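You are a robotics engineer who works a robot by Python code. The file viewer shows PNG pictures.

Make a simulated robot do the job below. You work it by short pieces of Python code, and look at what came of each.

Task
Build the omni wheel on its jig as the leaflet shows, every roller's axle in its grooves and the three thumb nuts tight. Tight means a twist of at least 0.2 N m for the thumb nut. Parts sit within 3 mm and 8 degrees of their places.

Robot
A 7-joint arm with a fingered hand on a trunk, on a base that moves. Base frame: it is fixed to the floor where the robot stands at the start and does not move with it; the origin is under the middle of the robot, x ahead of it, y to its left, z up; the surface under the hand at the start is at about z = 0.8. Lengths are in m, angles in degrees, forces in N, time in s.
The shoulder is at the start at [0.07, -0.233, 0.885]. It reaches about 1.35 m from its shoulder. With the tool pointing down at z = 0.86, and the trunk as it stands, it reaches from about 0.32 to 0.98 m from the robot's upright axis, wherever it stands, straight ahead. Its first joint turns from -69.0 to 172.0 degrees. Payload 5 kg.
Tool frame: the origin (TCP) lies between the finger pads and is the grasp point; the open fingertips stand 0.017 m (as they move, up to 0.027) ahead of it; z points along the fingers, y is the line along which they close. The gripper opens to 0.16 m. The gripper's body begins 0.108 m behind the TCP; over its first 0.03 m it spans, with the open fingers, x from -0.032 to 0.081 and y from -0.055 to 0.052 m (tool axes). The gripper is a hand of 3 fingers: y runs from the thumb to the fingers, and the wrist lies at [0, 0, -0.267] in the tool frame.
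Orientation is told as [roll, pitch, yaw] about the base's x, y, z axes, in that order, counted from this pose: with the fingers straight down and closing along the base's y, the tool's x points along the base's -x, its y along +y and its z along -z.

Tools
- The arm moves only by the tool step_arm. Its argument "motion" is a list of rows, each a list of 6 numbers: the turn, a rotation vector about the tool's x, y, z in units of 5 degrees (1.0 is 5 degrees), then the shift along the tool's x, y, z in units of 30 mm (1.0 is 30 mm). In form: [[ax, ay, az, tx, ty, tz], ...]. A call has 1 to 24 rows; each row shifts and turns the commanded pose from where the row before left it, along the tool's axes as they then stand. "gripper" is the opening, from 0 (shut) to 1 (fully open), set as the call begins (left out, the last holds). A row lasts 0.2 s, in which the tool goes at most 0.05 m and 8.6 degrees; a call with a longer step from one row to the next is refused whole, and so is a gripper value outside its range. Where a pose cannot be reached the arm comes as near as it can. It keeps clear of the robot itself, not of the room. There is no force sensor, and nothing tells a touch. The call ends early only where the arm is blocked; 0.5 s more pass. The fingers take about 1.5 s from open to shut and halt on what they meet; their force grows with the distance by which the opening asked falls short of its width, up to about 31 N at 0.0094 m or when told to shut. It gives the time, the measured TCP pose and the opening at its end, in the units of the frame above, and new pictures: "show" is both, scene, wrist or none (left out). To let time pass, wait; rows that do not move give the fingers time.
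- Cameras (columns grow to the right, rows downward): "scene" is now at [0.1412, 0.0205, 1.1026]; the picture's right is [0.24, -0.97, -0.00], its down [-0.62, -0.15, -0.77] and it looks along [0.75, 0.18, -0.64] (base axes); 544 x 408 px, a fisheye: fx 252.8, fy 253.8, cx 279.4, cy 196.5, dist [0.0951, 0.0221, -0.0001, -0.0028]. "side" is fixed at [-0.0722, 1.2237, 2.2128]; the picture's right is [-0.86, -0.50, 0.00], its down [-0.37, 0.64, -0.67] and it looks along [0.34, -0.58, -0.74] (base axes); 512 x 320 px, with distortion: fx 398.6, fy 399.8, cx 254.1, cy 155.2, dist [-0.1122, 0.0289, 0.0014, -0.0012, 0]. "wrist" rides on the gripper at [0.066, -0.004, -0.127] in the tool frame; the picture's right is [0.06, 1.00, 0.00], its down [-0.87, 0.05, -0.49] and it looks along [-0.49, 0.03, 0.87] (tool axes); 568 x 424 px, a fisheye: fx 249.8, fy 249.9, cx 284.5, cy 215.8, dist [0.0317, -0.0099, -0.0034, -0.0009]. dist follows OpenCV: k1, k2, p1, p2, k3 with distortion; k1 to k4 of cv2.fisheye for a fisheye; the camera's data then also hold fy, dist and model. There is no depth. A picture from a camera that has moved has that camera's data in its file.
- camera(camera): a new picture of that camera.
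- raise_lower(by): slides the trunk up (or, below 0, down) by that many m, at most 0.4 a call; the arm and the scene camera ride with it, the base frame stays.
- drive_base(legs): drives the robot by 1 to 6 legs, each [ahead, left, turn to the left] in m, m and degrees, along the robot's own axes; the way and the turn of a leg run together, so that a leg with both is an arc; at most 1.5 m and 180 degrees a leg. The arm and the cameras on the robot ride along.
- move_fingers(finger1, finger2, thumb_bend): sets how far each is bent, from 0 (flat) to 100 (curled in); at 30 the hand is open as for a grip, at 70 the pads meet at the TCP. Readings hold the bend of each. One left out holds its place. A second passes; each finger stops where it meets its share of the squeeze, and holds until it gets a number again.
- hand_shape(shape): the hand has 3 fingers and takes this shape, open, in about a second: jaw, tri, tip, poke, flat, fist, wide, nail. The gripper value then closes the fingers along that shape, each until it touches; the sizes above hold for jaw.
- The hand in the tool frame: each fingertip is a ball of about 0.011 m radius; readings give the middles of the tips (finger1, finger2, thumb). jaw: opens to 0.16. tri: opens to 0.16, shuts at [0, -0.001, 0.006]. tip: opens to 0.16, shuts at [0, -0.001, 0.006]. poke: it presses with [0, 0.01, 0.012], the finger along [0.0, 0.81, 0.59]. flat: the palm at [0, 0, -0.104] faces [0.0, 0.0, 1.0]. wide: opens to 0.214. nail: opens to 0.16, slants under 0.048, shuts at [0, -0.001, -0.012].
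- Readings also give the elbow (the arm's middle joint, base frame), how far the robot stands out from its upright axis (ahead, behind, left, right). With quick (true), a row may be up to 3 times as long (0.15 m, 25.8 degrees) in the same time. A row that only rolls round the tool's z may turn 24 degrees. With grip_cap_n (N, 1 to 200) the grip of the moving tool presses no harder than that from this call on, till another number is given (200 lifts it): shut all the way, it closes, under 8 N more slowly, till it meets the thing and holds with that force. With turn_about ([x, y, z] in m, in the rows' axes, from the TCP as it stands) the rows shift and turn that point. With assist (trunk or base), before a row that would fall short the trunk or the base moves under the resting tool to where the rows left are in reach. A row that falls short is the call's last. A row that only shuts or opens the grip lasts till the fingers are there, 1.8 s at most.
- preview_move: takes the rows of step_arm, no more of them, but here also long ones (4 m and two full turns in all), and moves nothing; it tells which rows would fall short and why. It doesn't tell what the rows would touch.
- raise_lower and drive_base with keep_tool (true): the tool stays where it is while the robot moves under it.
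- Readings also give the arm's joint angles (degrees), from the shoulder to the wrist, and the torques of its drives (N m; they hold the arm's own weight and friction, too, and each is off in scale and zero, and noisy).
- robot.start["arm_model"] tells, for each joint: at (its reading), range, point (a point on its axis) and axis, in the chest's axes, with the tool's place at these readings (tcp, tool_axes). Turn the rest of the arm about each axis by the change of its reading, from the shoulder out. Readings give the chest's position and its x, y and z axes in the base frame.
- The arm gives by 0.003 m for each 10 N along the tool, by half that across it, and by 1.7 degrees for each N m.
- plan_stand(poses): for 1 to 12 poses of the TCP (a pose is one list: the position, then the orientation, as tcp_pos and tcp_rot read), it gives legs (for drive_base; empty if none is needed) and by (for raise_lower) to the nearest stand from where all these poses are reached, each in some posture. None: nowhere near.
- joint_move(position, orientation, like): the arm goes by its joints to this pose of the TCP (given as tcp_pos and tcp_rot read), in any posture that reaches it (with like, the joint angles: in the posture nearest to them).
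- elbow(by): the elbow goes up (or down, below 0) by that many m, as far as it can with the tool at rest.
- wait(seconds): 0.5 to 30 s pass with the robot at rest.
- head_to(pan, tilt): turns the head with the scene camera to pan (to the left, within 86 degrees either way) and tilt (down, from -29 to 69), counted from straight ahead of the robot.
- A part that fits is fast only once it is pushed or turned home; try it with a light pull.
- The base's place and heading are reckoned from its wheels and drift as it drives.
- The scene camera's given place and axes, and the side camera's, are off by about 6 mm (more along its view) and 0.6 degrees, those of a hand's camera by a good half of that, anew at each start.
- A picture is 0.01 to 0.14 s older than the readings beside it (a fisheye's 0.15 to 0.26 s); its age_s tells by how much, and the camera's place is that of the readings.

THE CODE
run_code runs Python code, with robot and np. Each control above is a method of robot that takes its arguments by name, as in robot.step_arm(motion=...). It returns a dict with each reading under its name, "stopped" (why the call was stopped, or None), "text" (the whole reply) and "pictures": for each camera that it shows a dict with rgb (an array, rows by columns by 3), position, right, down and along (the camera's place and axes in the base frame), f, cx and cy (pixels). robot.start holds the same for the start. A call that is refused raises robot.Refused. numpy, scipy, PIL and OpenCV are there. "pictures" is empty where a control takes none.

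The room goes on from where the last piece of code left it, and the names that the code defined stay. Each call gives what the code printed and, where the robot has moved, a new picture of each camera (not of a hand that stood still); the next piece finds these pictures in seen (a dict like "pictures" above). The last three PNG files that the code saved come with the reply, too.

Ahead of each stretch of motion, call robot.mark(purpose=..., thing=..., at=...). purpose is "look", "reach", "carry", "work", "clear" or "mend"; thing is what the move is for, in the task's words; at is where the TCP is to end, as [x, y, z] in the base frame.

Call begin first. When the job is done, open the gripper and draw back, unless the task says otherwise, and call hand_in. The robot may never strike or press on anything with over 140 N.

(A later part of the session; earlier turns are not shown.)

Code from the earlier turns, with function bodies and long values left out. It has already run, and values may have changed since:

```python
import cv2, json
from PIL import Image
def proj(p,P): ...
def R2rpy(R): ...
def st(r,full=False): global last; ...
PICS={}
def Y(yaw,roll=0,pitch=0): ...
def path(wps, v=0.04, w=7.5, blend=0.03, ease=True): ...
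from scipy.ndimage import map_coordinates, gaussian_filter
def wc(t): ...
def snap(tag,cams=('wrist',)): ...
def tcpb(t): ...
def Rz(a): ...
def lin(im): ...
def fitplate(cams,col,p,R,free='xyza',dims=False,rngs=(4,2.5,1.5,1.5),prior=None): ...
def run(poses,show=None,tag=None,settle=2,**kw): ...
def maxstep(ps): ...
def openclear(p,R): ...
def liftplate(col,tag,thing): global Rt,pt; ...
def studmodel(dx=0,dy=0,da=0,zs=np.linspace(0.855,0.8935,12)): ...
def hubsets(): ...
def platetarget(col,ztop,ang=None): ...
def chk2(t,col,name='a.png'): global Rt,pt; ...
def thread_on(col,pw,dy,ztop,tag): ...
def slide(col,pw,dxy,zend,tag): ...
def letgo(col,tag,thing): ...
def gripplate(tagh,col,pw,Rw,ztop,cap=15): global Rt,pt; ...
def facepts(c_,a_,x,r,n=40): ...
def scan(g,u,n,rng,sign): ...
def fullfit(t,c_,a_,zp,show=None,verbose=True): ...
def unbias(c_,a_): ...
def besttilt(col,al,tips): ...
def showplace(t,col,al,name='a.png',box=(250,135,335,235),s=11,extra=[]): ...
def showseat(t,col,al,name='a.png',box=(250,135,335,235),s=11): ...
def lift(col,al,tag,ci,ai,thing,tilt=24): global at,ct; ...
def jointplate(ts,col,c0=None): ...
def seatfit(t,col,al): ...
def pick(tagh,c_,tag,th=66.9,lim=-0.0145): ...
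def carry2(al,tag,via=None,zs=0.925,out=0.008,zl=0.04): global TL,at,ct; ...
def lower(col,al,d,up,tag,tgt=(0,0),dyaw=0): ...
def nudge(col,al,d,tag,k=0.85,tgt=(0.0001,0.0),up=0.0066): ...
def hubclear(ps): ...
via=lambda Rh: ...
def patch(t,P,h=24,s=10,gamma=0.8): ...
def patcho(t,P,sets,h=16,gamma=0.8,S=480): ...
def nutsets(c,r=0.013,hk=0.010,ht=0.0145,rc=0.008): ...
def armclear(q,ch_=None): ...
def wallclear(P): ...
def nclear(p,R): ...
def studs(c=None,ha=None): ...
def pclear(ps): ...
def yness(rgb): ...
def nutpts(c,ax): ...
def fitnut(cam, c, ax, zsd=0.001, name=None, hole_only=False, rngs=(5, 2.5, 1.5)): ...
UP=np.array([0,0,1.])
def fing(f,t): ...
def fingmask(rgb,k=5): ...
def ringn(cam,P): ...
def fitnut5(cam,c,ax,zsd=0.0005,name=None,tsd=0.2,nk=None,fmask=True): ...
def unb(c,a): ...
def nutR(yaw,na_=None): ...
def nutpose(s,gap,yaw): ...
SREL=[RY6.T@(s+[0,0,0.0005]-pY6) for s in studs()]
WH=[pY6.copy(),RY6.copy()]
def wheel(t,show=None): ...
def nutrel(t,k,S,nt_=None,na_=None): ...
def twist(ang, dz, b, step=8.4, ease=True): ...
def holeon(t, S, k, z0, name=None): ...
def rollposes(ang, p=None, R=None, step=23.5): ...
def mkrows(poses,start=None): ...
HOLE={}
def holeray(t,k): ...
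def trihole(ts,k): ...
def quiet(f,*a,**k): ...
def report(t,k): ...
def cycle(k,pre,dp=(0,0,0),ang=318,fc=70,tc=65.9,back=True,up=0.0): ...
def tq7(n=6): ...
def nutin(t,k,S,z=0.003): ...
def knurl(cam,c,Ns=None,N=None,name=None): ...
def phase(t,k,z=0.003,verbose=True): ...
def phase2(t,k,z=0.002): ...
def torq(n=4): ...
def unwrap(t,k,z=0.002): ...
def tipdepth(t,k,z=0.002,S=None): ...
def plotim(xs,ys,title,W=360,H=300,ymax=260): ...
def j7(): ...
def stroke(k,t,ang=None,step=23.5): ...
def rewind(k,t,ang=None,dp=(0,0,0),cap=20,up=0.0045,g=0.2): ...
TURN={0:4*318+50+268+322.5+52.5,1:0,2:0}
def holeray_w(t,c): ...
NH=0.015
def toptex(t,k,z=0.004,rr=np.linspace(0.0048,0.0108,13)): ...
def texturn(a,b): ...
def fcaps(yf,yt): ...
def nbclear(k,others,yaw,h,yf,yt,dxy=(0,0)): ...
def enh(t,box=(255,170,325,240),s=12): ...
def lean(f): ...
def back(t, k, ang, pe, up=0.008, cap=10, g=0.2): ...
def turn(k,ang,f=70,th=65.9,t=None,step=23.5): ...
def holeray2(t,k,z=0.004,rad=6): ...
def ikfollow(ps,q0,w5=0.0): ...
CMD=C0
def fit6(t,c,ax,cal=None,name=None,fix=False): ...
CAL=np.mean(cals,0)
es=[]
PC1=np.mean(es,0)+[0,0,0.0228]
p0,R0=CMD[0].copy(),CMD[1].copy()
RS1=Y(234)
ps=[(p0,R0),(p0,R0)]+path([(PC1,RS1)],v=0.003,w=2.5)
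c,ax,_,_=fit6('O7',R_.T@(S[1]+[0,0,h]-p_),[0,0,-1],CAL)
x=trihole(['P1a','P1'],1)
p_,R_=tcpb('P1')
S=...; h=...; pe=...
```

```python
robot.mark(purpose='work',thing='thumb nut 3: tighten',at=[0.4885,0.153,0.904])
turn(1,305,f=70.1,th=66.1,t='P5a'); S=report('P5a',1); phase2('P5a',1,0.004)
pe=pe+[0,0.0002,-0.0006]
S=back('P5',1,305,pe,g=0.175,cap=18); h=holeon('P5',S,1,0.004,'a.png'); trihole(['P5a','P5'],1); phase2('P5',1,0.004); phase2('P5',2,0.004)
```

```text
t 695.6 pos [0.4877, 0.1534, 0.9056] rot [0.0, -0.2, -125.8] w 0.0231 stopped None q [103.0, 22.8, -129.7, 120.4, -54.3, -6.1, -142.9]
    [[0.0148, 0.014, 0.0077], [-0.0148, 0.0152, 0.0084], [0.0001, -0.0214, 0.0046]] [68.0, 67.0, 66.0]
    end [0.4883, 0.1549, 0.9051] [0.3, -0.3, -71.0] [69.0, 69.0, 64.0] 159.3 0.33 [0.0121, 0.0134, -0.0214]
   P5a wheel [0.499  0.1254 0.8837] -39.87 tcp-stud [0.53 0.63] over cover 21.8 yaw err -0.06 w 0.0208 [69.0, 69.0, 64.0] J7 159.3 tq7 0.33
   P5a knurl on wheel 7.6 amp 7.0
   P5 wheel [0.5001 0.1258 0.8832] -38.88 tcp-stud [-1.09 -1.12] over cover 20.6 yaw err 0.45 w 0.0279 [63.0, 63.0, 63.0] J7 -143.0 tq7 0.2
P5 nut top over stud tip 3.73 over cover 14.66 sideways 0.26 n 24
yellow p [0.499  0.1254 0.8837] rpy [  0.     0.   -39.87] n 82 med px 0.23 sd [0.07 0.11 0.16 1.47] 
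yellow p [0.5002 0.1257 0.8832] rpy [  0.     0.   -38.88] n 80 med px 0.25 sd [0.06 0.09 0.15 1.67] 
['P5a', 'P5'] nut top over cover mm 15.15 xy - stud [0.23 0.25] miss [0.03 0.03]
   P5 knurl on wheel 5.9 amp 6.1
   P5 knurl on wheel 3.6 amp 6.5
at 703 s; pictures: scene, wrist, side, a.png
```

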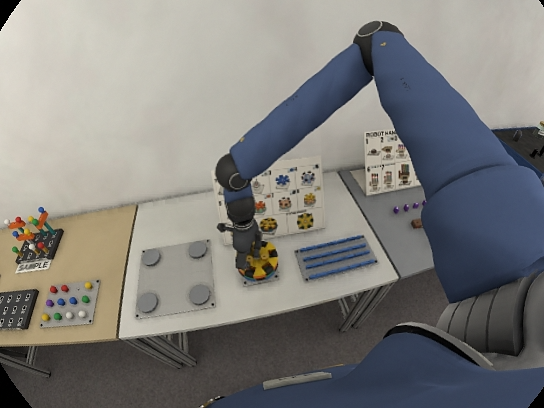

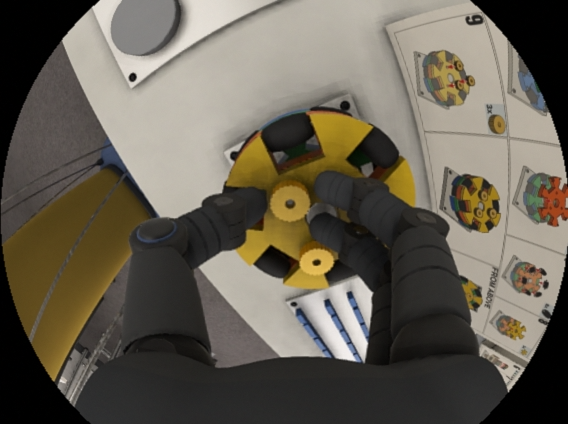

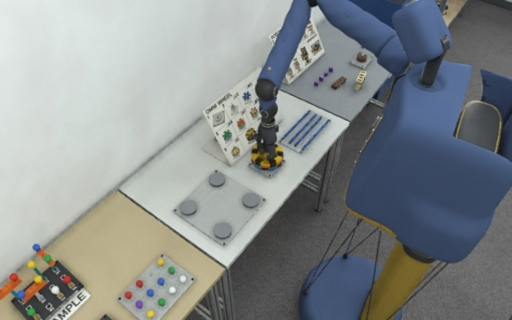

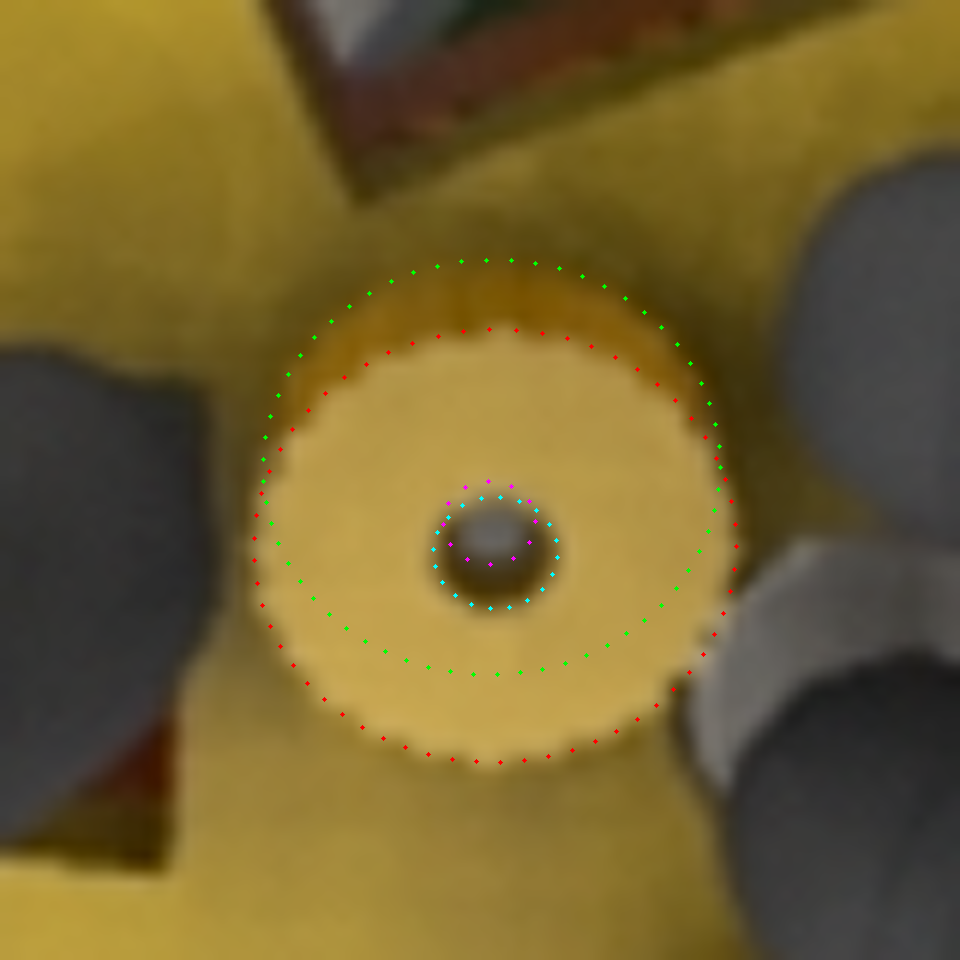

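```python
quiet(run,[(CMD[0]+[0.0006,0.0006,0],CMD[1])],grip_cap_n=18)
fing(70.2,66.3)
def tw(ang,t,k,step=23.5):
    r=quiet(run,rollposes(-ang,step=step),show='wrist',tag=t,settle=0); TURN[k]+=ang; PICS[t]['early']=r['pictures']['wrist']
    S=report(t,k); ph=phase2(t,k,0.004); print('     ',last['fingertips'],'age',r['pictures']['wrist'].get('age_s')); return S
S=tw(104,'P6a',1)
def pair(t,box=(235,150,355,260),s=5):
    x0,y0,x1,y1=box; a=PICS[t]['early']['rgb'][y0:y1,x0:x1].astype(float); b=PICS[t]['wrist']['rgb'][y0:y1,x0:x1].astype(float)
    return cv2.resize(np.hstack([a,b,np.clip(128+3*(b-a),0,255)]).astype(np.uint8),None,fx=s*0.8,fy=s*0.8,interpolation=cv2.INTER_CUBIC)
Image.fromarray(pair('P6a')).save('a.png')
```

```text
t 705.3 pos [0.4887, 0.1525, 0.9047] rot [0.1, 0.0, -125.7] w 0.0246 stopped None q [101.6, 23.5, -128.3, 120.2, -55.7, -7.1, -143.4]
    [[0.0147, 0.0148, 0.0079], [-0.0153, 0.0141, 0.0068], [0.0005, -0.0202, 0.0046]] [67.0, 68.0, 66.0]
   P6a wheel [0.5    0.1253 0.8831] -37.69 tcp-stud [-0.38  0.53] over cover 21.8 yaw err 0.24 w 0.0241 [67.0, 68.0, 64.0] J7 -40.8 tq7 0.35
   P6a knurl on wheel 11.0 amp 11.1
      [[0.0147, 0.0148, 0.0079], [-0.0153, 0.0141, 0.0068], [-0.0005, -0.0199, 0.0033]] age 0.212
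at 707 s; pictures: scene, wrist, side, a.png
```

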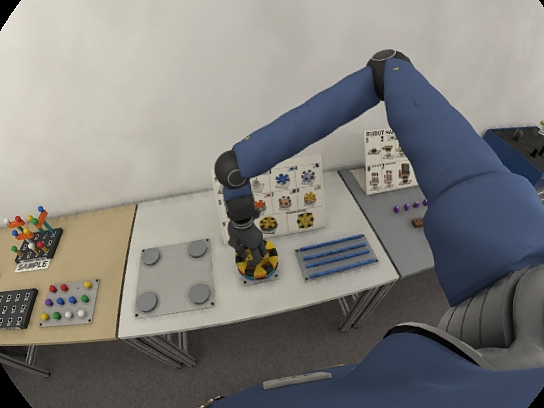

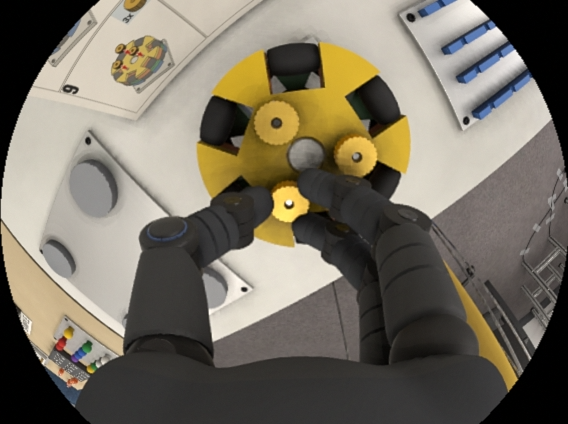

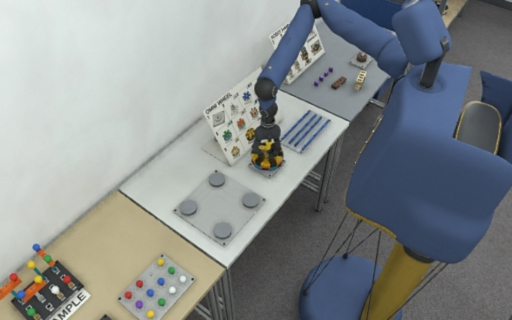

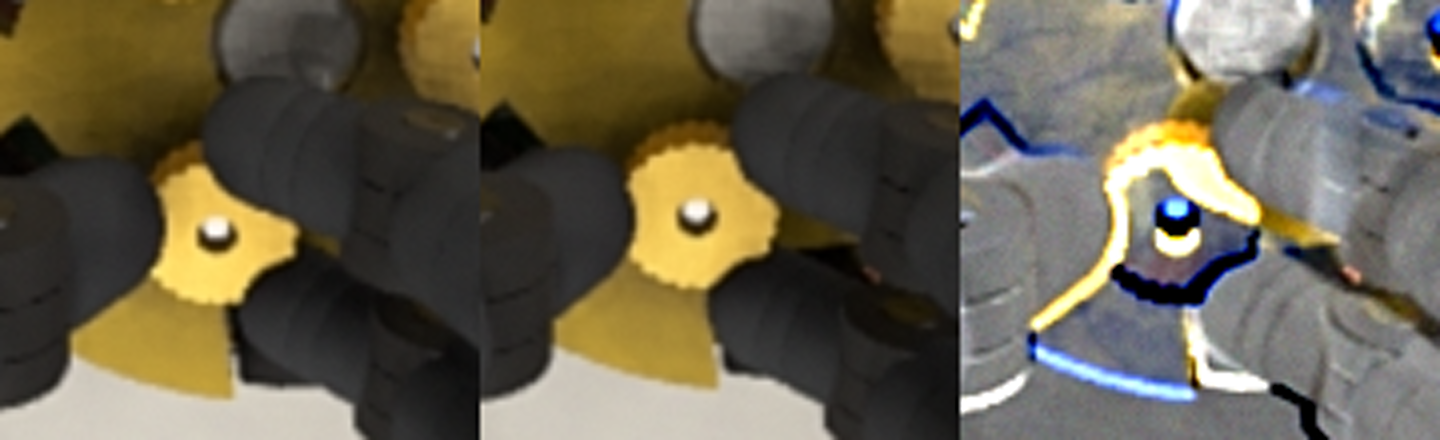

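```python
S=tw(37,'P6b',1)
Image.fromarray(np.vstack([pair('P6a'),pair('P6b')])).save('a.png')
Image.fromarray(np.vstack([unwrap(t,1,0.004) for t in ('P5','P6a','P6b')])).save('b.png'); phase2('P6a',0,0.004); phase2('P6a',2,0.004); phase2('P6b',0,0.004); phase2('P6b',2,0.004)
```

```text
P6b wheel [0.5002 0.1262 0.8836] -40.02 tcp-stud [-1.19 -2.07] over cover 20.4 yaw err 0.08 w 0.0207 [71.0, 67.0, 63.0] J7 -4.5 tq7 0.09
   P6b knurl on wheel 4.9 amp 9.9
      [[0.0148, 0.008, 0.0055], [-0.0151, 0.0151, 0.0079], [-0.0003, -0.024, 0.0046]] age 0.183
   P6a knurl on wheel 4.9 amp 6.7
   P6a knurl on wheel 4.0 amp 7.2
   P6b knurl on wheel 4.8 amp 6.4
   P6b knurl on wheel 4.2 amp 11.3
at 709 s; pictures: scene, wrist, side, a.png, b.png
```

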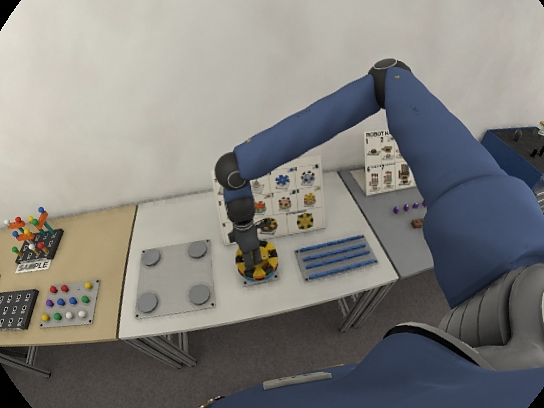

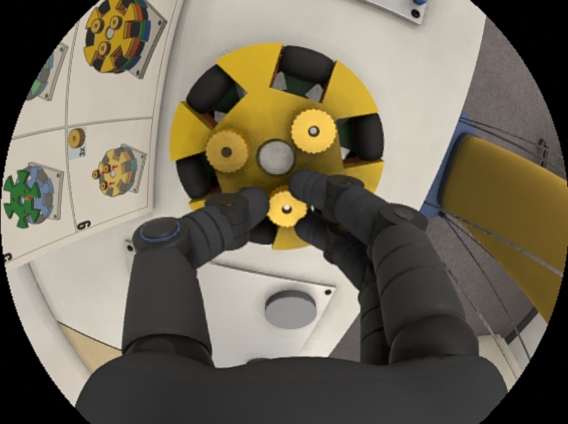

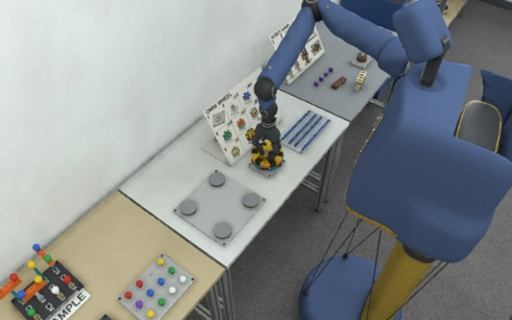

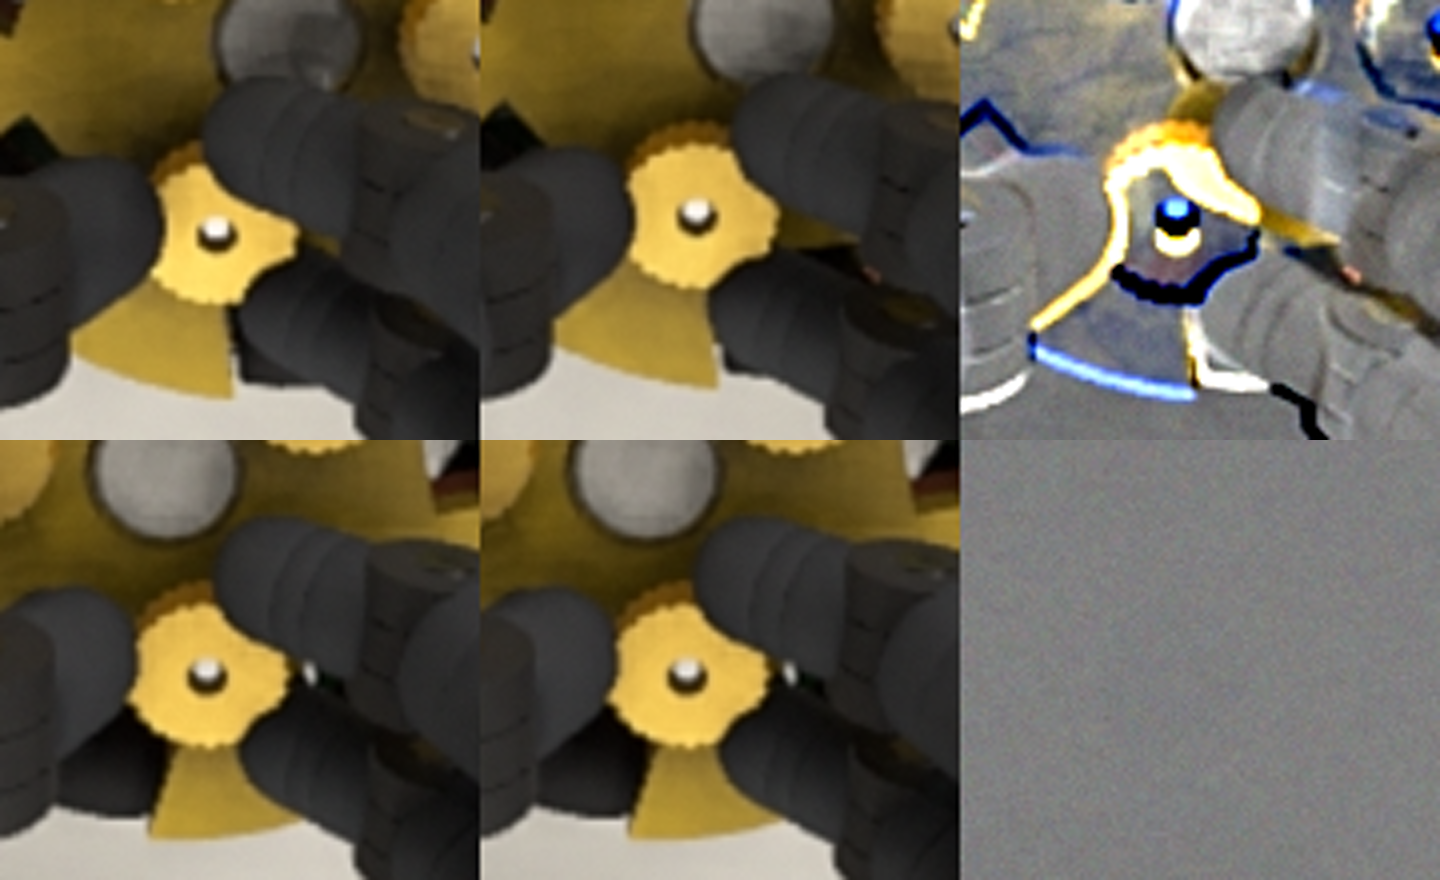

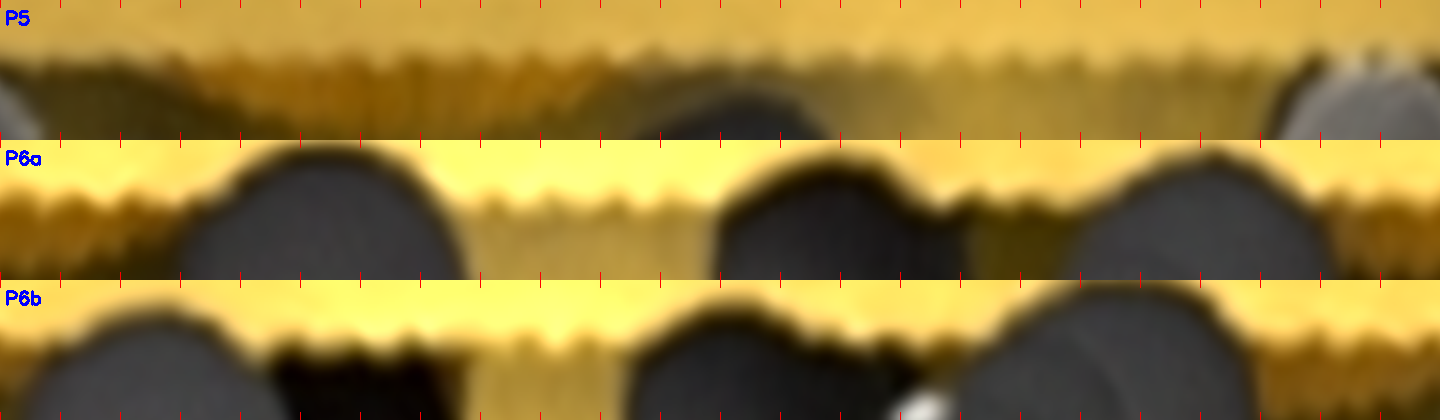

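```python
W0=[WH[0].copy(),WH[1].copy()]
def ph3(t,k,z=0.0041):
    S=quiet(wheel,t); cam=wc(t); quiet(holeray2,t,k,z); o,v=HOLE[t,k]; x=o+v*(0.015-o[2])/v[2]; c=WH[0]+WH[1]@x
    ph,amp=knurl(cam,c,N=24); ang=np.degrees(np.arctan2(WH[1][1,0],WH[1][0,0])); return round((ph-ang)%15,1),round(amp,1),round(ang,1),np.round((x-SREL[k])[:2]*1e3,1).tolist()
for t in ['L1','M4','M5','M6','M7','N1','N2','N3','N4','N5a','N5','N6a','N6c','P1a','P5a','P6a','P6b']:
    try: print(t,'nut1',ph3(t,0))
    except Exception as e: print(t,e)
for t in ['N7','O5','O7','P1','P2','P3','P4','P5','P6a','P6b']:
    print(t,'nut2',ph3(t,2))
for t in ('P6a','P6b'):
    d=dict(PICS[t]); w=dict(d['wrist']); w['rgb']=d['early']['rgb']; d['wrist']=w; PICS[t+'e']=d
    quiet(wheel,t); p,R,_=quiet(fitplate,[wc(t+'e')],'yellow',WH[0],WH[1],free='xyza',rngs=(7,5,3,2)); WH[0],WH[1]=p,R
    print(t,'early',[ph3(t+'e',k) for k in (1,0,2)]); print(t,'late',[ph3(t,k) for k in (1,0,2)])
WH[0],WH[1]=W0
```

```text
L1 nut1 (np.float64(14.2), np.float64(5.9), np.float64(-39.2), [0.3, -0.3])
M4 nut1 (np.float64(14.5), np.float64(5.6), np.float64(-37.8), [0.4, -0.2])
M5 nut1 (np.float64(14.7), np.float64(6.3), np.float64(-38.0), [0.5, -0.3])
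M6 nut1 (np.float64(14.7), np.float64(6.2), np.float64(-38.0), [0.4, -0.4])
M7 nut1 (np.float64(14.7), np.float64(6.9), np.float64(-37.2), [0.2, -0.1])
N1 nut1 (np.float64(14.7), np.float64(4.8), np.float64(-37.8), [0.4, -0.3])
N2 nut1 (np.float64(0.1), np.float64(5.4), np.float64(-38.5), [0.4, -0.4])
N3 nut1 (np.float64(15.0), np.float64(5.6), np.float64(-37.3), [0.4, -0.4])
N4 nut1 (np.float64(0.1), np.float64(5.9), np.float64(-37.2), [0.5, -0.4])
N5a nut1 (np.float64(0.2), np.float64(3.6), np.float64(-38.3), [0.3, -0.5])
N5 nut1 (np.float64(1.4), np.float64(6.0), np.float64(-38.3), [0.5, -0.2])
N6a nut1 (np.float64(2.8), np.float64(6.1), np.float64(-39.9), [0.4, -0.3])
N6c nut1 (np.float64(2.9), np.float64(3.4), np.float64(-40.8), [0.3, -0.2])
P1a nut1 (np.float64(4.3), np.float64(5.4), np.float64(-37.5), [0.3, -0.2])
P5a nut1 (np.float64(6.2), np.float64(2.9), np.float64(-39.9), [0.6, -0.2])
P6a nut1 (np.float64(4.8), np.float64(7.2), np.float64(-37.7), [0.7, -0.1])
P6b nut1 (np.float64(4.8), np.float64(6.5), np.float64(-40.0), [0.6, 0.1])
N7 nut2 (np.float64(3.4), np.float64(5.3), np.float64(-36.5), [-0.1, 0.4])
O5 nut2 (np.float64(2.6), np.float64(3.8), np.float64(-36.6), [0.1, 0.1])
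O7 nut2 (np.float64(3.5), np.float64(6.4), np.float64(-36.5), [0.1, 0.5])
P1 nut2 (np.float64(3.9), np.float64(6.2), np.float64(-36.4), [0.1, 0.5])
P2 nut2 (np.float64(3.8), np.float64(5.9), np.float64(-36.7), [0.0, 0.4])
P3 nut2 (np.float64(3.4), np.float64(5.9), np.float64(-37.1), [0.1, 0.4])
P4 nut2 (np.float64(3.6), np.float64(6.7), np.float64(-36.4), [0.1, 0.5])
P5 nut2 (np.float64(3.6), np.float64(6.6), np.float64(-38.9), [0.3, 0.4])
P6a nut2 (np.float64(3.8), np.float64(7.2), np.float64(-37.7), [0.4, 0.7])
P6b nut2 (np.float64(4.3), np.float64(11.7), np.float64(-40.0), [0.3, 0.5])
P6a early [(np.float64(11.1), np.float64(9.3), np.float64(-38.6), [0.3, 0.2]), (np.float64(4.8), np.float64(8.2), np.float64(-38.6), [0.1, 0.1]), (np.float64(3.6), np.float64(7.6), np.float64(-38.6), [0.0, 0.7])]
P6a late [(np.float64(11.4), np.float64(8.8), np.float64(-37.7), [0.6, 0.1]), (np.float64(4.8), np.float64(7.2), np.float64(-37.7), [0.7, -0.1]), (np.float64(3.8), np.float64(7.2), np.float64(-37.7), [0.4, 0.7])]
P6b early [(np.float64(5.2), np.float64(9.2), np.float64(-40.0), [0.3, -0.0]), (np.float64(4.8), np.float64(6.6), np.float64(-40.0), [0.6, 0.1]), (np.float64(4.3), np.float64(11.7), np.float64(-40.0), [0.3, 0.5])]
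P6b late [(np.float64(5.1), np.float64(9.2), np.float64(-40.0), [0.3, -0.0]), (np.float64(4.8), np.float64(6.5), np.float64(-40.0), [0.6, 0.1]), (np.float64(4.3), np.float64(11.7), np.float64(-40.0), [0.3, 0.5])]
at 709 s; pictures: none, as the robot has not moved
```

```python
W0=[WH[0].copy(),WH[1].copy()]
def prof(t,k,z=0.0041):
    S=quiet(wheel,t); cam=wc(t); c=S[k]+[0,0,z]; hv=cam['position']-c; e=np.r_[hv[:2],0]/np.linalg.norm(hv[:2]); sd=np.cross(UP,e); th=np.arctan2(np.linalg.norm(hv[:2]),hv[2])
    L=lin(cam['rgb']); g=L[...,1]; xs=np.linspace(-0.007,0.007,281)
    # centre sideways on the hole
    u=proj(cam,c-e*0.0015+xs[:,None]*sd); v=map_coordinates(g,[u[:,1],u[:,0]],order=3); w=np.clip(np.median(v[np.abs(xs)>0.005])-v,0,None); c=c+sd*(w*xs).sum()/w.sum()
    P=np.array([c+xs[:,None]*e+w_*sd for w_ in np.linspace(-0.0005,0.0005,5)]); u=proj(cam,P.reshape(-1,3))
    return xs,np.stack([map_coordinates(L[...,i],[u[:,1],u[:,0]],order=3).reshape(5,-1).mean(0) for i in range(3)],-1),th,c
rows=[]; ims=[]
for t,k in (('G5',0),('H2',0),('I6',0),('K2',0),('N6a',2),('N6b',2),('P6a',1),('P6b',1),('P6b',2),('P6a',2)):
    xs,f,th,c=prof(t,k); g=f[:,1]; i0=np.argmin(np.where((xs>-0.0042)&(xs<0.0005),g,9)); lo=g[i0]
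    far=np.median(g[(xs<xs[i0]-0.0025)&(xs>xs[i0]-0.004)]); ip=i0+np.argmax(g[i0:i0+80]); pk=g[ip]
    a=np.interp((far+lo)/2,g[i0:i0-50:-1],xs[i0:i0-50:-1]); b=np.interp((pk+lo)/2,g[i0:ip+1],xs[i0:ip+1])
    print(t,k,'view',round(np.degrees(th),1),'wall seen mm',round((b-a)*1e3,2),'-> depth+chamfer',round((b-a-0.0013)/np.tan(th)*1e3,2),'lo',round(lo,2),'pk',round(pk,2),'far',round(far,2))
    u=proj(wc(t),c)[0]; x,y=int(round(u[0])),int(round(u[1])); im=cv2.resize(PICS[t]['wrist']['rgb'][y-10:y+10,x-10:x+10],None,fx=14,fy=14,interpolation=cv2.INTER_CUBIC); cv2.putText(im,t+' '+str(k),(4,18),0,0.6,(0,0,255),2); ims.append(im)
Image.fromarray(np.vstack([np.hstack(ims[:5]),np.hstack(ims[5:])])).save('a.png'); WH[0],WH[1]=W0
```

```text
G5 0 view 27.3 wall seen mm 3.09 -> depth+chamfer 3.48 lo 0.13 pk 0.95 far 0.86
H2 0 view 27.5 wall seen mm 2.73 -> depth+chamfer 2.75 lo 0.11 pk 0.92 far 0.85
I6 0 view 27.2 wall seen mm 2.88 -> depth+chamfer 3.08 lo 0.12 pk 1.0 far 0.9
K2 0 view 27.4 wall seen mm 2.9 -> depth+chamfer 3.08 lo 0.12 pk 1.0 far 0.88
N6a 2 view 27.0 wall seen mm 3.09 -> depth+chamfer 3.5 lo 0.12 pk 1.0 far 0.86
N6b 2 view 26.9 wall seen mm 2.79 -> depth+chamfer 2.93 lo 0.15 pk 0.7 far 0.72
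P6a 1 view 26.5 wall seen mm 2.68 -> depth+chamfer 2.77 lo 0.11 pk 0.97 far 0.84
P6b 1 view 27.4 wall seen mm 2.93 -> depth+chamfer 3.14 lo 0.13 pk 0.9 far 0.78
P6b 2 view 11.6 wall seen mm 1.85 -> depth+chamfer 2.7 lo 0.17 pk 0.68 far 0.76
P6a 2 view 22.2 wall seen mm 2.69 -> depth+chamfer 3.41 lo 0.16 pk 0.48 far 0.56
at 709 s; pictures: a.png
```

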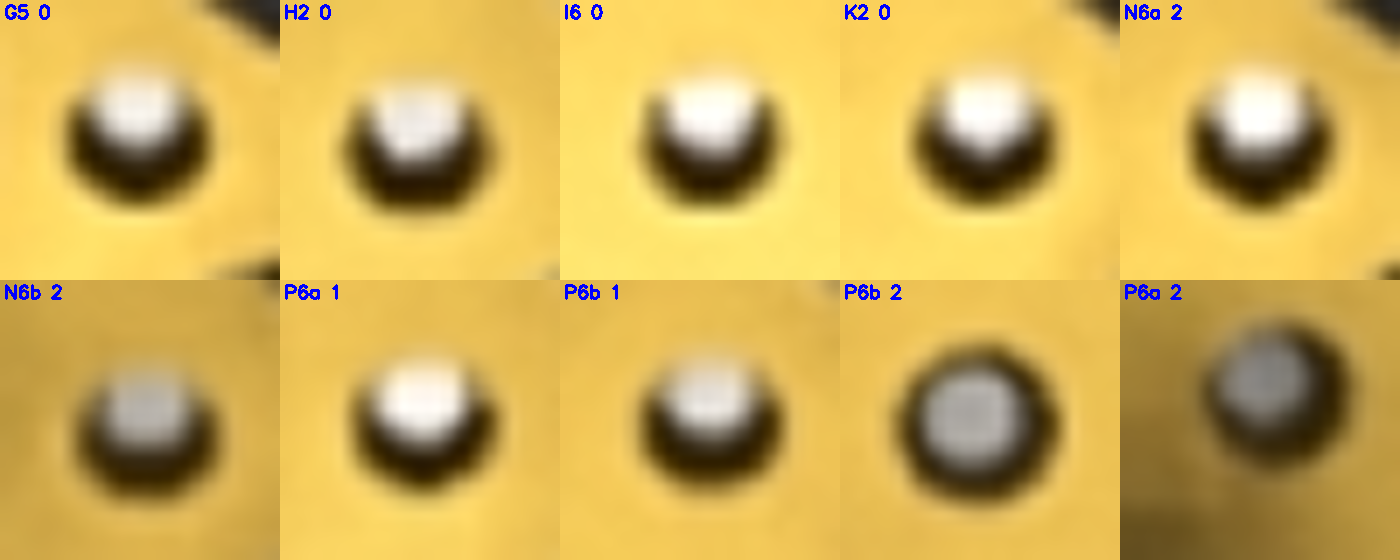

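```python
def tqs(n=5):
    v=[last['joint torques'][6]]
    for i in range(n): v.append(robot.wait(seconds=0.5)['joint torques'][6])
    print('   tq7',v,'mean',round(np.mean(v),2)); return v
def tw2(ang,t,k,step=23.5,n=0,**kw):
    ps=rollposes(-ang,step=step) if ang>step else [(CMD[0].copy(),CMD[1]@Rz(ang))]
    r=quiet(run,ps,show='wrist',tag=t,settle=0,**kw); TURN[k]+=ang; d=dict(PICS[t]); w=dict(d['wrist']); w['rgb']=r['pictures']['wrist']['rgb']; d['wrist']=w; PICS[t+'e']=d; PICS[t]['early']=r['pictures']['wrist']
    S=report(t,k); print('     phase',ph3(t,k),last['fingertips'],'t',last['time_s'])
    if n: tqs(n)
    return S
S=tw2(11,'P6c',1,n=4)
snap('P6c2'); print(ph3('P6c2',1))
Image.fromarray(np.vstack([unwrap(t,1,0.004) for t in ('P6b','P6c','P6c2')])).save('b.png'); Image.fromarray(pair('P6c')).save('a.png')
```

```text
P6c wheel [0.4996 0.1251 0.884 ] -39.03 tcp-stud [-0.63 -1.33] over cover 20.6 yaw err 0.33 w 0.0189 [71.0, 69.0, 67.0] J7 6.5 tq7 0.07
     phase (np.float64(5.5), np.float64(6.7), np.float64(-39.0), [0.1, -0.1]) [[0.0151, 0.0076, 0.0056], [-0.0148, 0.011, 0.0068], [0.0003, -0.0228, 0.0064]] t 709.5
   tq7 [0.07, 0.18, 0.3, 0.08, 0.24] mean 0.17
P6c2 tcp est [0.4883 0.1531 0.9035] minus cmd mm [-2.1 -3.2 -1.3] deg [-0.3  -0.35  0.48]
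(np.float64(5.6), np.float64(6.7), np.float64(-38.3), [0.2, -0.1])
at 712 s; pictures: scene, wrist, side, b.png, a.png
```

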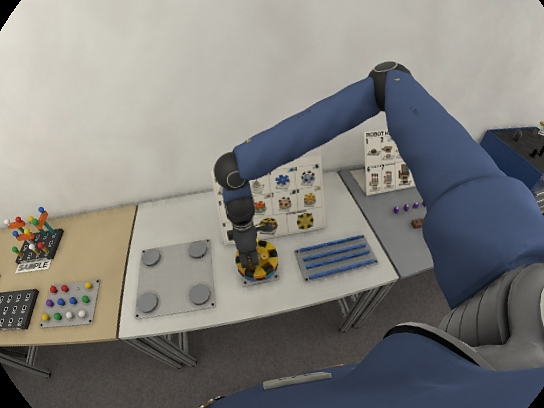

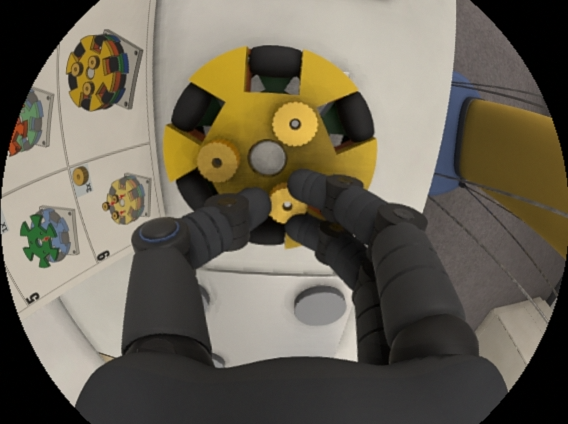

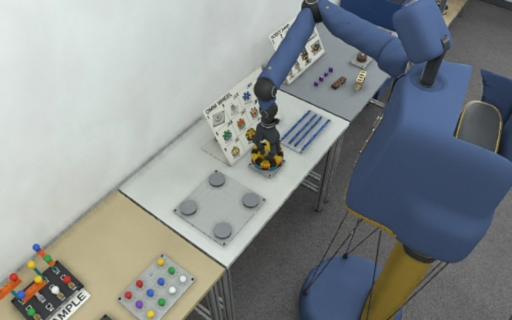

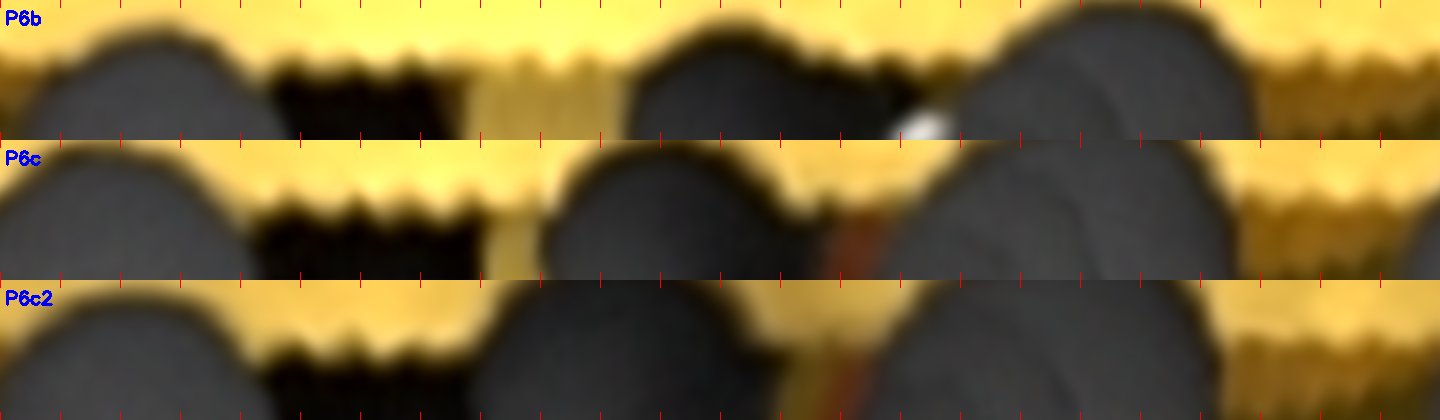

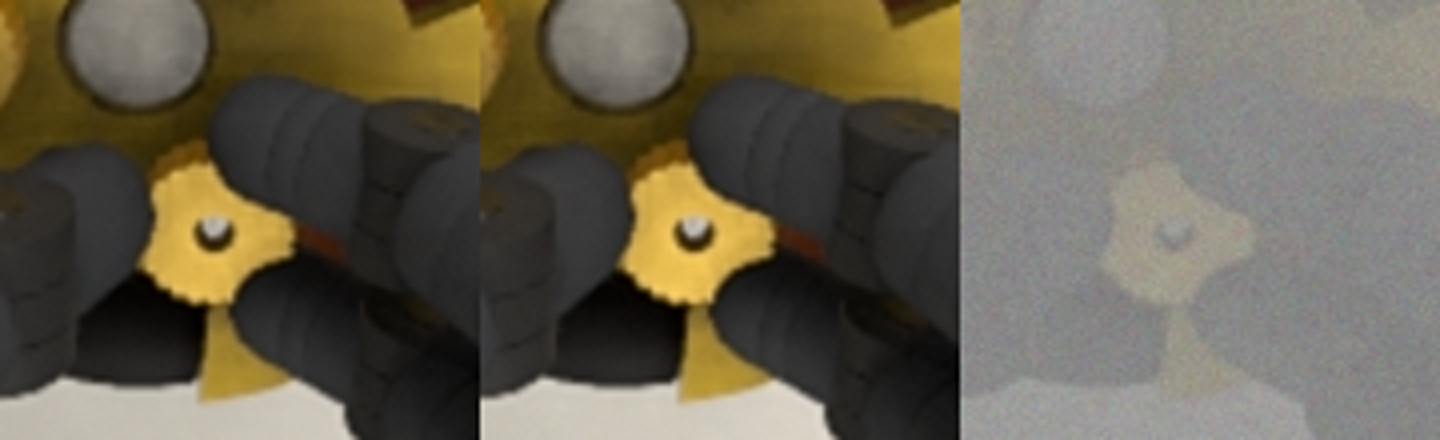

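```python
for k,oth in ((1,[0,2]),(0,[1,2]),(2,[0,1])):
    print('stud',k); ys=list(range(250,-90,-15)); print('  yaw   ',ys)
    for nm,h,yf,yt in (('closed',0.0195,0.012,-0.022),('open  ',0.0205,0.0245,-0.026),('up    ',0.028,0.0245,-0.026)):
        print('  ',nm,[int(round(nbclear(k,oth,y,h,yf,yt))) for y in ys])
```

```text
stud 1
  yaw    [250, 235, 220, 205, 190, 175, 160, 145, 130, 115, 100, 85, 70, 55, 40, 25, 10, -5, -20, -35, -50, -65, -80]
   closed [3, 6, 4, 2, 3, 6, 4, 2, 3, 6, 10, 9, 4, 2, 3, 6, 5, 2, 3, 7, 12, 7, 4]
   open   [-4, 0, -3, -5, -4, 0, -2, -4, -2, 5, 12, 7, 2, -1, 0, 5, 2, 0, 1, 5, 12, 7, 0]
   up     [2, 5, 3, 1, 2, 6, 3, 1, 3, 7, 13, 10, 6, 4, 5, 8, 6, 4, 5, 9, 14, 8, 3]
stud 0
  yaw    [250, 235, 220, 205, 190, 175, 160, 145, 130, 115, 100, 85, 70, 55, 40, 25, 10, -5, -20, -35, -50, -65, -80]
   closed [4, 2, 3, 6, 12, 8, 4, 2, 3, 7, 4, 2, 3, 6, 4, 2, 3, 6, 10, 9, 4, 2, 3]
   open   [2, -1, 0, 5, 11, 8, 1, -4, -4, 0, -3, -4, -4, 0, -3, -5, -2, 4, 11, 8, 2, 0, 1]
   up     [6, 4, 5, 8, 14, 9, 4, 2, 2, 6, 3, 1, 2, 5, 3, 1, 2, 6, 12, 11, 6, 4, 5]
stud 2
  yaw    [250, 235, 220, 205, 190, 175, 160, 145, 130, 115, 100, 85, 70, 55, 40, 25, 10, -5, -20, -35, -50, -65, -80]
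   closed [3, 6, 11, 9, 5, 2, 3, 7, 4, 2, 3, 7, 12, 8, 4, 2, 3, 7, 4, 2, 3, 6, 4]
   open   [-1, 5, 12, 8, 2, 0, 1, 5, 2, 0, 1, 6, 12, 8, 1, -4, -4, 0, -2, -4, -4, 0, -3]
   up     [3, 7, 13, 11, 6, 4, 5, 9, 6, 4, 5, 9, 15, 9, 4, 2, 2, 6, 3, 1, 2, 6, 3]
at 712 s; pictures: none, as the robot has not moved
```

```python
robot.mark(purpose='work',thing='thumb nut 3: tighten',at=[0.4885,0.153,0.904])
quiet(run,[(CMD[0]+[0.0002,0.0005,0],CMD[1])],grip_cap_n=200)
fing(71.2,67.3)
yaw=R2rpy(CMD[1])[2]; print(yaw)
S=tw2(yaw+56,'P6d',1)
robot.mark(purpose='clear',thing='thumb nut 3',at=[0.4885,0.153,0.916])
p0=CMD[0].copy()
quiet(run,[(p0+[0,0,0.001],CMD[1]),(p0+[0,0,0.006],CMD[1]),(p0+[0,0,0.013],CMD[1])],gripper=0.185,tag='P7',settle=1); S=report('P7',1); print([ph3('P7',k) for k in (1,0,2)])
Image.fromarray(np.vstack([unwrap(t,1,0.004) for t in ('P6c','P6d','P7')])).save('b.png'); Image.fromarray(pair('P6d')).save('a.png')
```

```text
t 713.5 pos [0.489, 0.153, 0.9051] rot [-0.4, 0.3, 82.4] w 0.0178 stopped None q [92.8, 28.4, -115.5, 119.6, -68.1, -10.1, 6.3]
    [[0.0149, 0.0101, 0.0074], [-0.0151, 0.0106, 0.0072], [0.0008, -0.0195, 0.0042]] [70.0, 70.0, 65.0]
81.99999999999999
   P6d wheel [0.503  0.1275 0.8854] -40.43 tcp-stud [-2.36  1.87] over cover 19.9 yaw err 0.9 w 0.0129 [74.0, 67.0, 66.0] J7 143.5 tq7 0.26
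     phase (np.float64(14.2), np.float64(7.9), np.float64(-40.4), [0.6, 0.2]) [[0.0146, 0.0002, 0.0012], [-0.0153, 0.0157, 0.0068], [-0.0001, -0.022, 0.0061]] t 715.5
   P7 wheel [0.4997 0.1272 0.8844] -38.62 tcp-stud [0.09 0.33] over cover 32.9 yaw err 0.47 w 0.0297 [63.0, 62.0, 63.0] J7 144.8 tq7 0.09
numpy/_core/fromnumeric.py:3860: RuntimeWarning: Mean of empty slice.
  return _methods._mean(a, axis=axis, dtype=dtype,
numpy/_core/_methods.py:144: RuntimeWarning: invalid value encountered in scalar divide
  ret = ret.dtype.type(ret / rcount)
[(np.float64(1.2), np.float64(4.6), np.float64(-38.6), [0.1, 0.3]), (np.float64(5.0), np.float64(2.8), np.float64(-38.6), [0.5, 0.0]), (np.float64(7.4), np.float64(1.9), np.float64(-38.6), [-1.6, -1.2])]
at 717 s; pictures: scene, wrist, side, b.png, a.png
```

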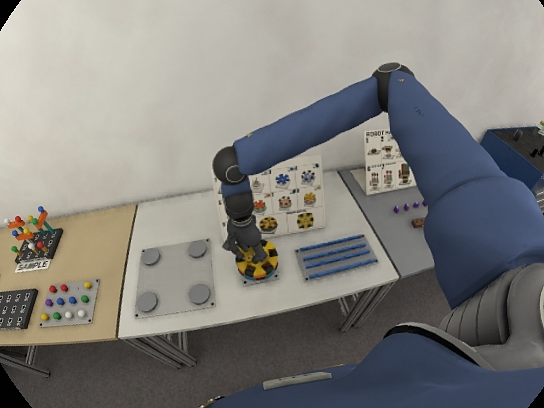

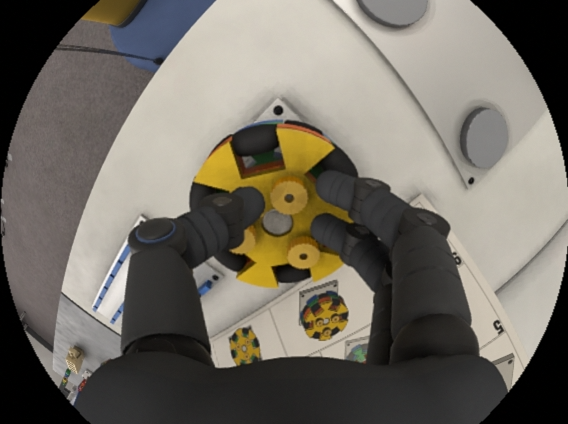

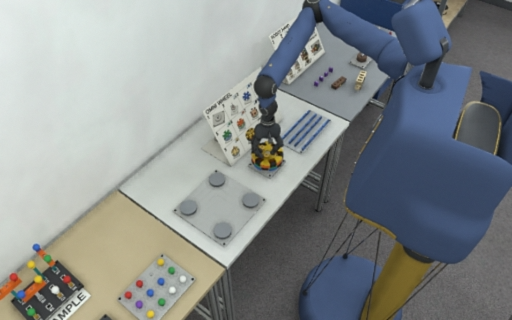

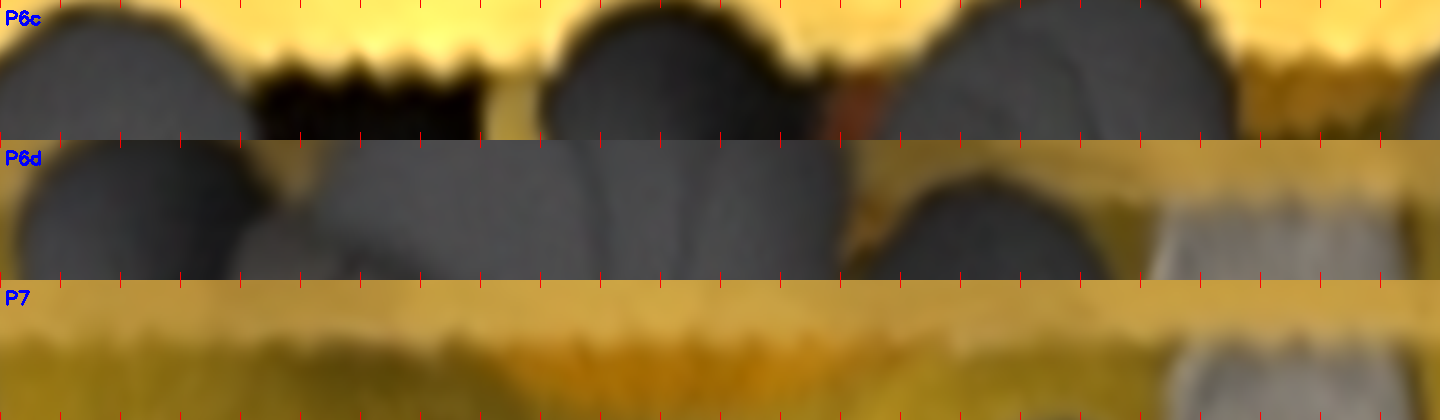

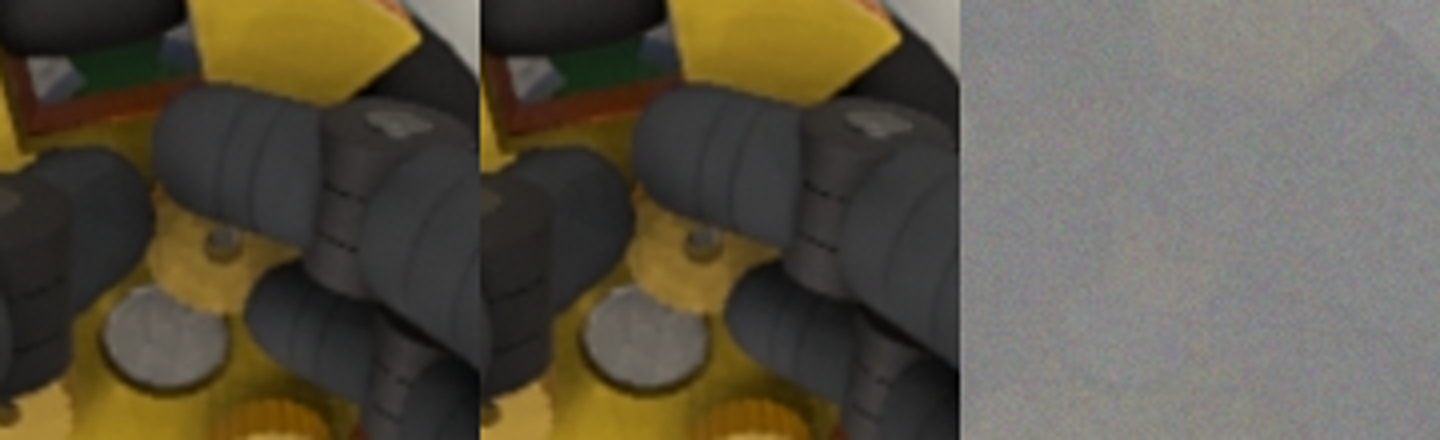

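```python
SREL[0]=SREL[0]+np.array([0.00045,-0.00025,0]); SREL[2]=SREL[2]+np.array([0.0001,0.0004,0])
quiet(wheel,'P7'); p_,R_=tcpb('P7'); off=PICS['P7']['cmd'][0]-p_; print(off,WH[0])
s0=WH[0]+Rz(-39.3)@SREL[0]; pc=np.r_[s0[:2],WH[0][2]+0.0205]+off; print(pc)
robot.mark(purpose='reach',thing='thumb nut 1',at=[0.5296,0.1205,0.903])
p0=CMD[0].copy()
ps=path([(p0+[0.001,-0.001,0.011],Y(-48)),(pc+[-0.001,0.001,0.024],Y(-6)),(pc+[0,0,0.008],Y(-1))],v=0.012,w=8,blend=0.008)+[(pc+[0,0,0.003],Y(-1)),(pc,Y(-1))]
print(len(ps),maxstep(ps),np.round([p-pc for p,R in ps],3),min(pclear(ps)))
run(ps,gripper=0.185,grip_cap_n=200,tag='Q0',settle=1); S=report('Q0',0); print([ph3('Q0',k) for k in (0,1,2)])
```

```text
[0.002  0.0012 0.0005] [0.4997 0.1272 0.8844]
[0.531  0.1235 0.9054]
11 [7.6 9.2] [[-0.04   0.033  0.018]
 [-0.036  0.03   0.023]
 [-0.029  0.024  0.024]
 [-0.022  0.018  0.024]
 [-0.015  0.013  0.024]
 [-0.009  0.007  0.024]
 [-0.002  0.002  0.022]
 [-0.     0.     0.014]
 [ 0.     0.     0.008]
 [ 0.     0.     0.003]
 [ 0.     0.     0.   ]] 102
t 720.1 pos [0.5283, 0.1213, 0.9046] rot [-0.2, 0.0, -0.7] w 0.0297 stopped None q [95.9, 30.8, -118.5, 116.1, -65.1, -6.5, 83.3]
   err mm [-2.7 -2.2 -0.8] deg [-0.2  0.   0.3]
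Q0 tcp est [0.5287 0.121  0.9045] minus cmd mm [-2.3 -2.5 -0.9] deg [-0.15 -0.02  0.24]
   Q0 wheel [0.5    0.1254 0.8832] -38.64 tcp-stud [-0.43  0.12] over cover 22.3 yaw err 0.28 w 0.0297 [63.0, 62.0, 63.0] J7 83.3 tq7 0.11
[(np.float64(5.5), np.float64(5.0), np.float64(-38.6), [0.0, 0.2]), (np.float64(1.1), np.float64(6.7), np.float64(-38.6), [-0.1, 0.1]), (np.float64(4.9), np.float64(7.7), np.float64(-38.6), [-0.1, 0.2])]
at 720 s; pictures: scene, wrist, side
```

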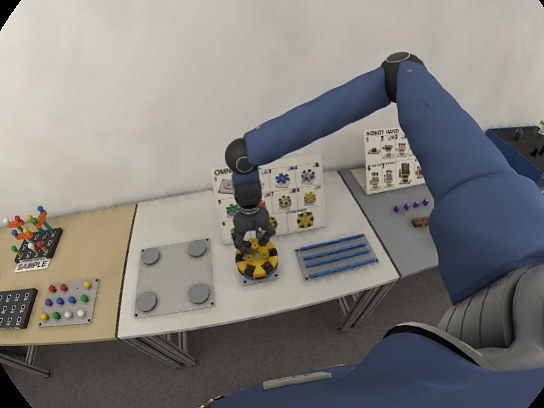

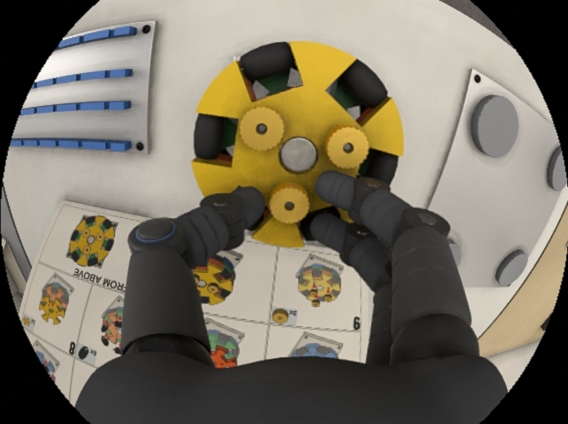

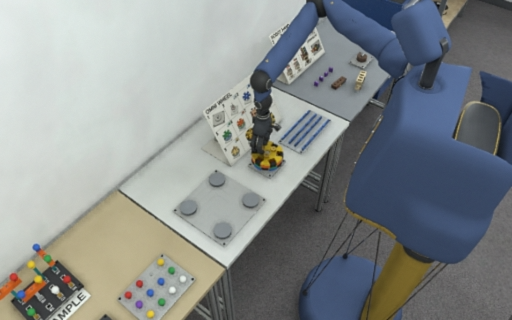

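```python
robot.mark(purpose='work',thing='thumb nut 1: tighten',at=[0.529,0.1205,0.903])
quiet(run,[(CMD[0]+[0.0003,-0.0004,-0.0018],CMD[1])])
fing(71.2,67.3)
S=tw2(56,'Q1',0)
robot.mark(purpose='clear',thing='thumb nut 1',at=[0.529,0.1205,0.916])
p0=CMD[0].copy()
quiet(run,[(p0+[0,0,0.002],CMD[1]),(p0+[0,0,0.007],CMD[1]),(p0+[0,0,0.013],CMD[1])],gripper=0.18,tag='Q2',settle=1); S=report('Q2',0); print([ph3('Q2',k) for k in (0,1,2)])
Image.fromarray(np.vstack([unwrap(t,0,0.004) for t in ('Q0','Q1','Q2')])).save('b.png'); Image.fromarray(pair('Q1')).save('a.png')
```

```text
t 721.8 pos [0.5278, 0.121, 0.9028] rot [-0.2, 0.0, -0.6] w 0.0198 stopped None q [95.7, 30.8, -118.5, 116.1, -65.0, -6.7, 83.1]
    [[0.0153, 0.0112, 0.007], [-0.0149, 0.0143, 0.0083], [0.0, -0.02, 0.0057]] [70.0, 67.0, 67.0]
   Q1 wheel [0.5019 0.1253 0.885 ] -35.61 tcp-stud [-3.25  0.4 ] over cover 19.6 yaw err 0.17 w 0.0076 [74.0, 68.0, 68.0] J7 138.3 tq7 0.06
     phase (np.float64(5.6), np.float64(0.0), np.float64(-35.6), [-0.1, 0.3]) [[0.0147, 0.0022, 0.0017], [-0.0149, 0.0143, 0.0083], [0.0002, -0.014, 0.0038]] t 723.0
   Q2 wheel [0.5006 0.1257 0.8832] -37.08 tcp-stud [-0.67 -0.89] over cover 32.8 yaw err 0.31 w 0.0289 [62.0, 63.0, 63.0] J7 138.7 tq7 0.03
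[(np.float64(10.4), np.float64(3.9), np.float64(-37.1), [0.1, 0.3]), (np.float64(1.1), np.float64(8.6), np.float64(-37.1), [-0.1, 0.4]), (np.float64(4.2), np.float64(6.4), np.float64(-37.1), [0.0, 0.2])]
at 725 s; pictures: scene, wrist, side, b.png, a.png
```

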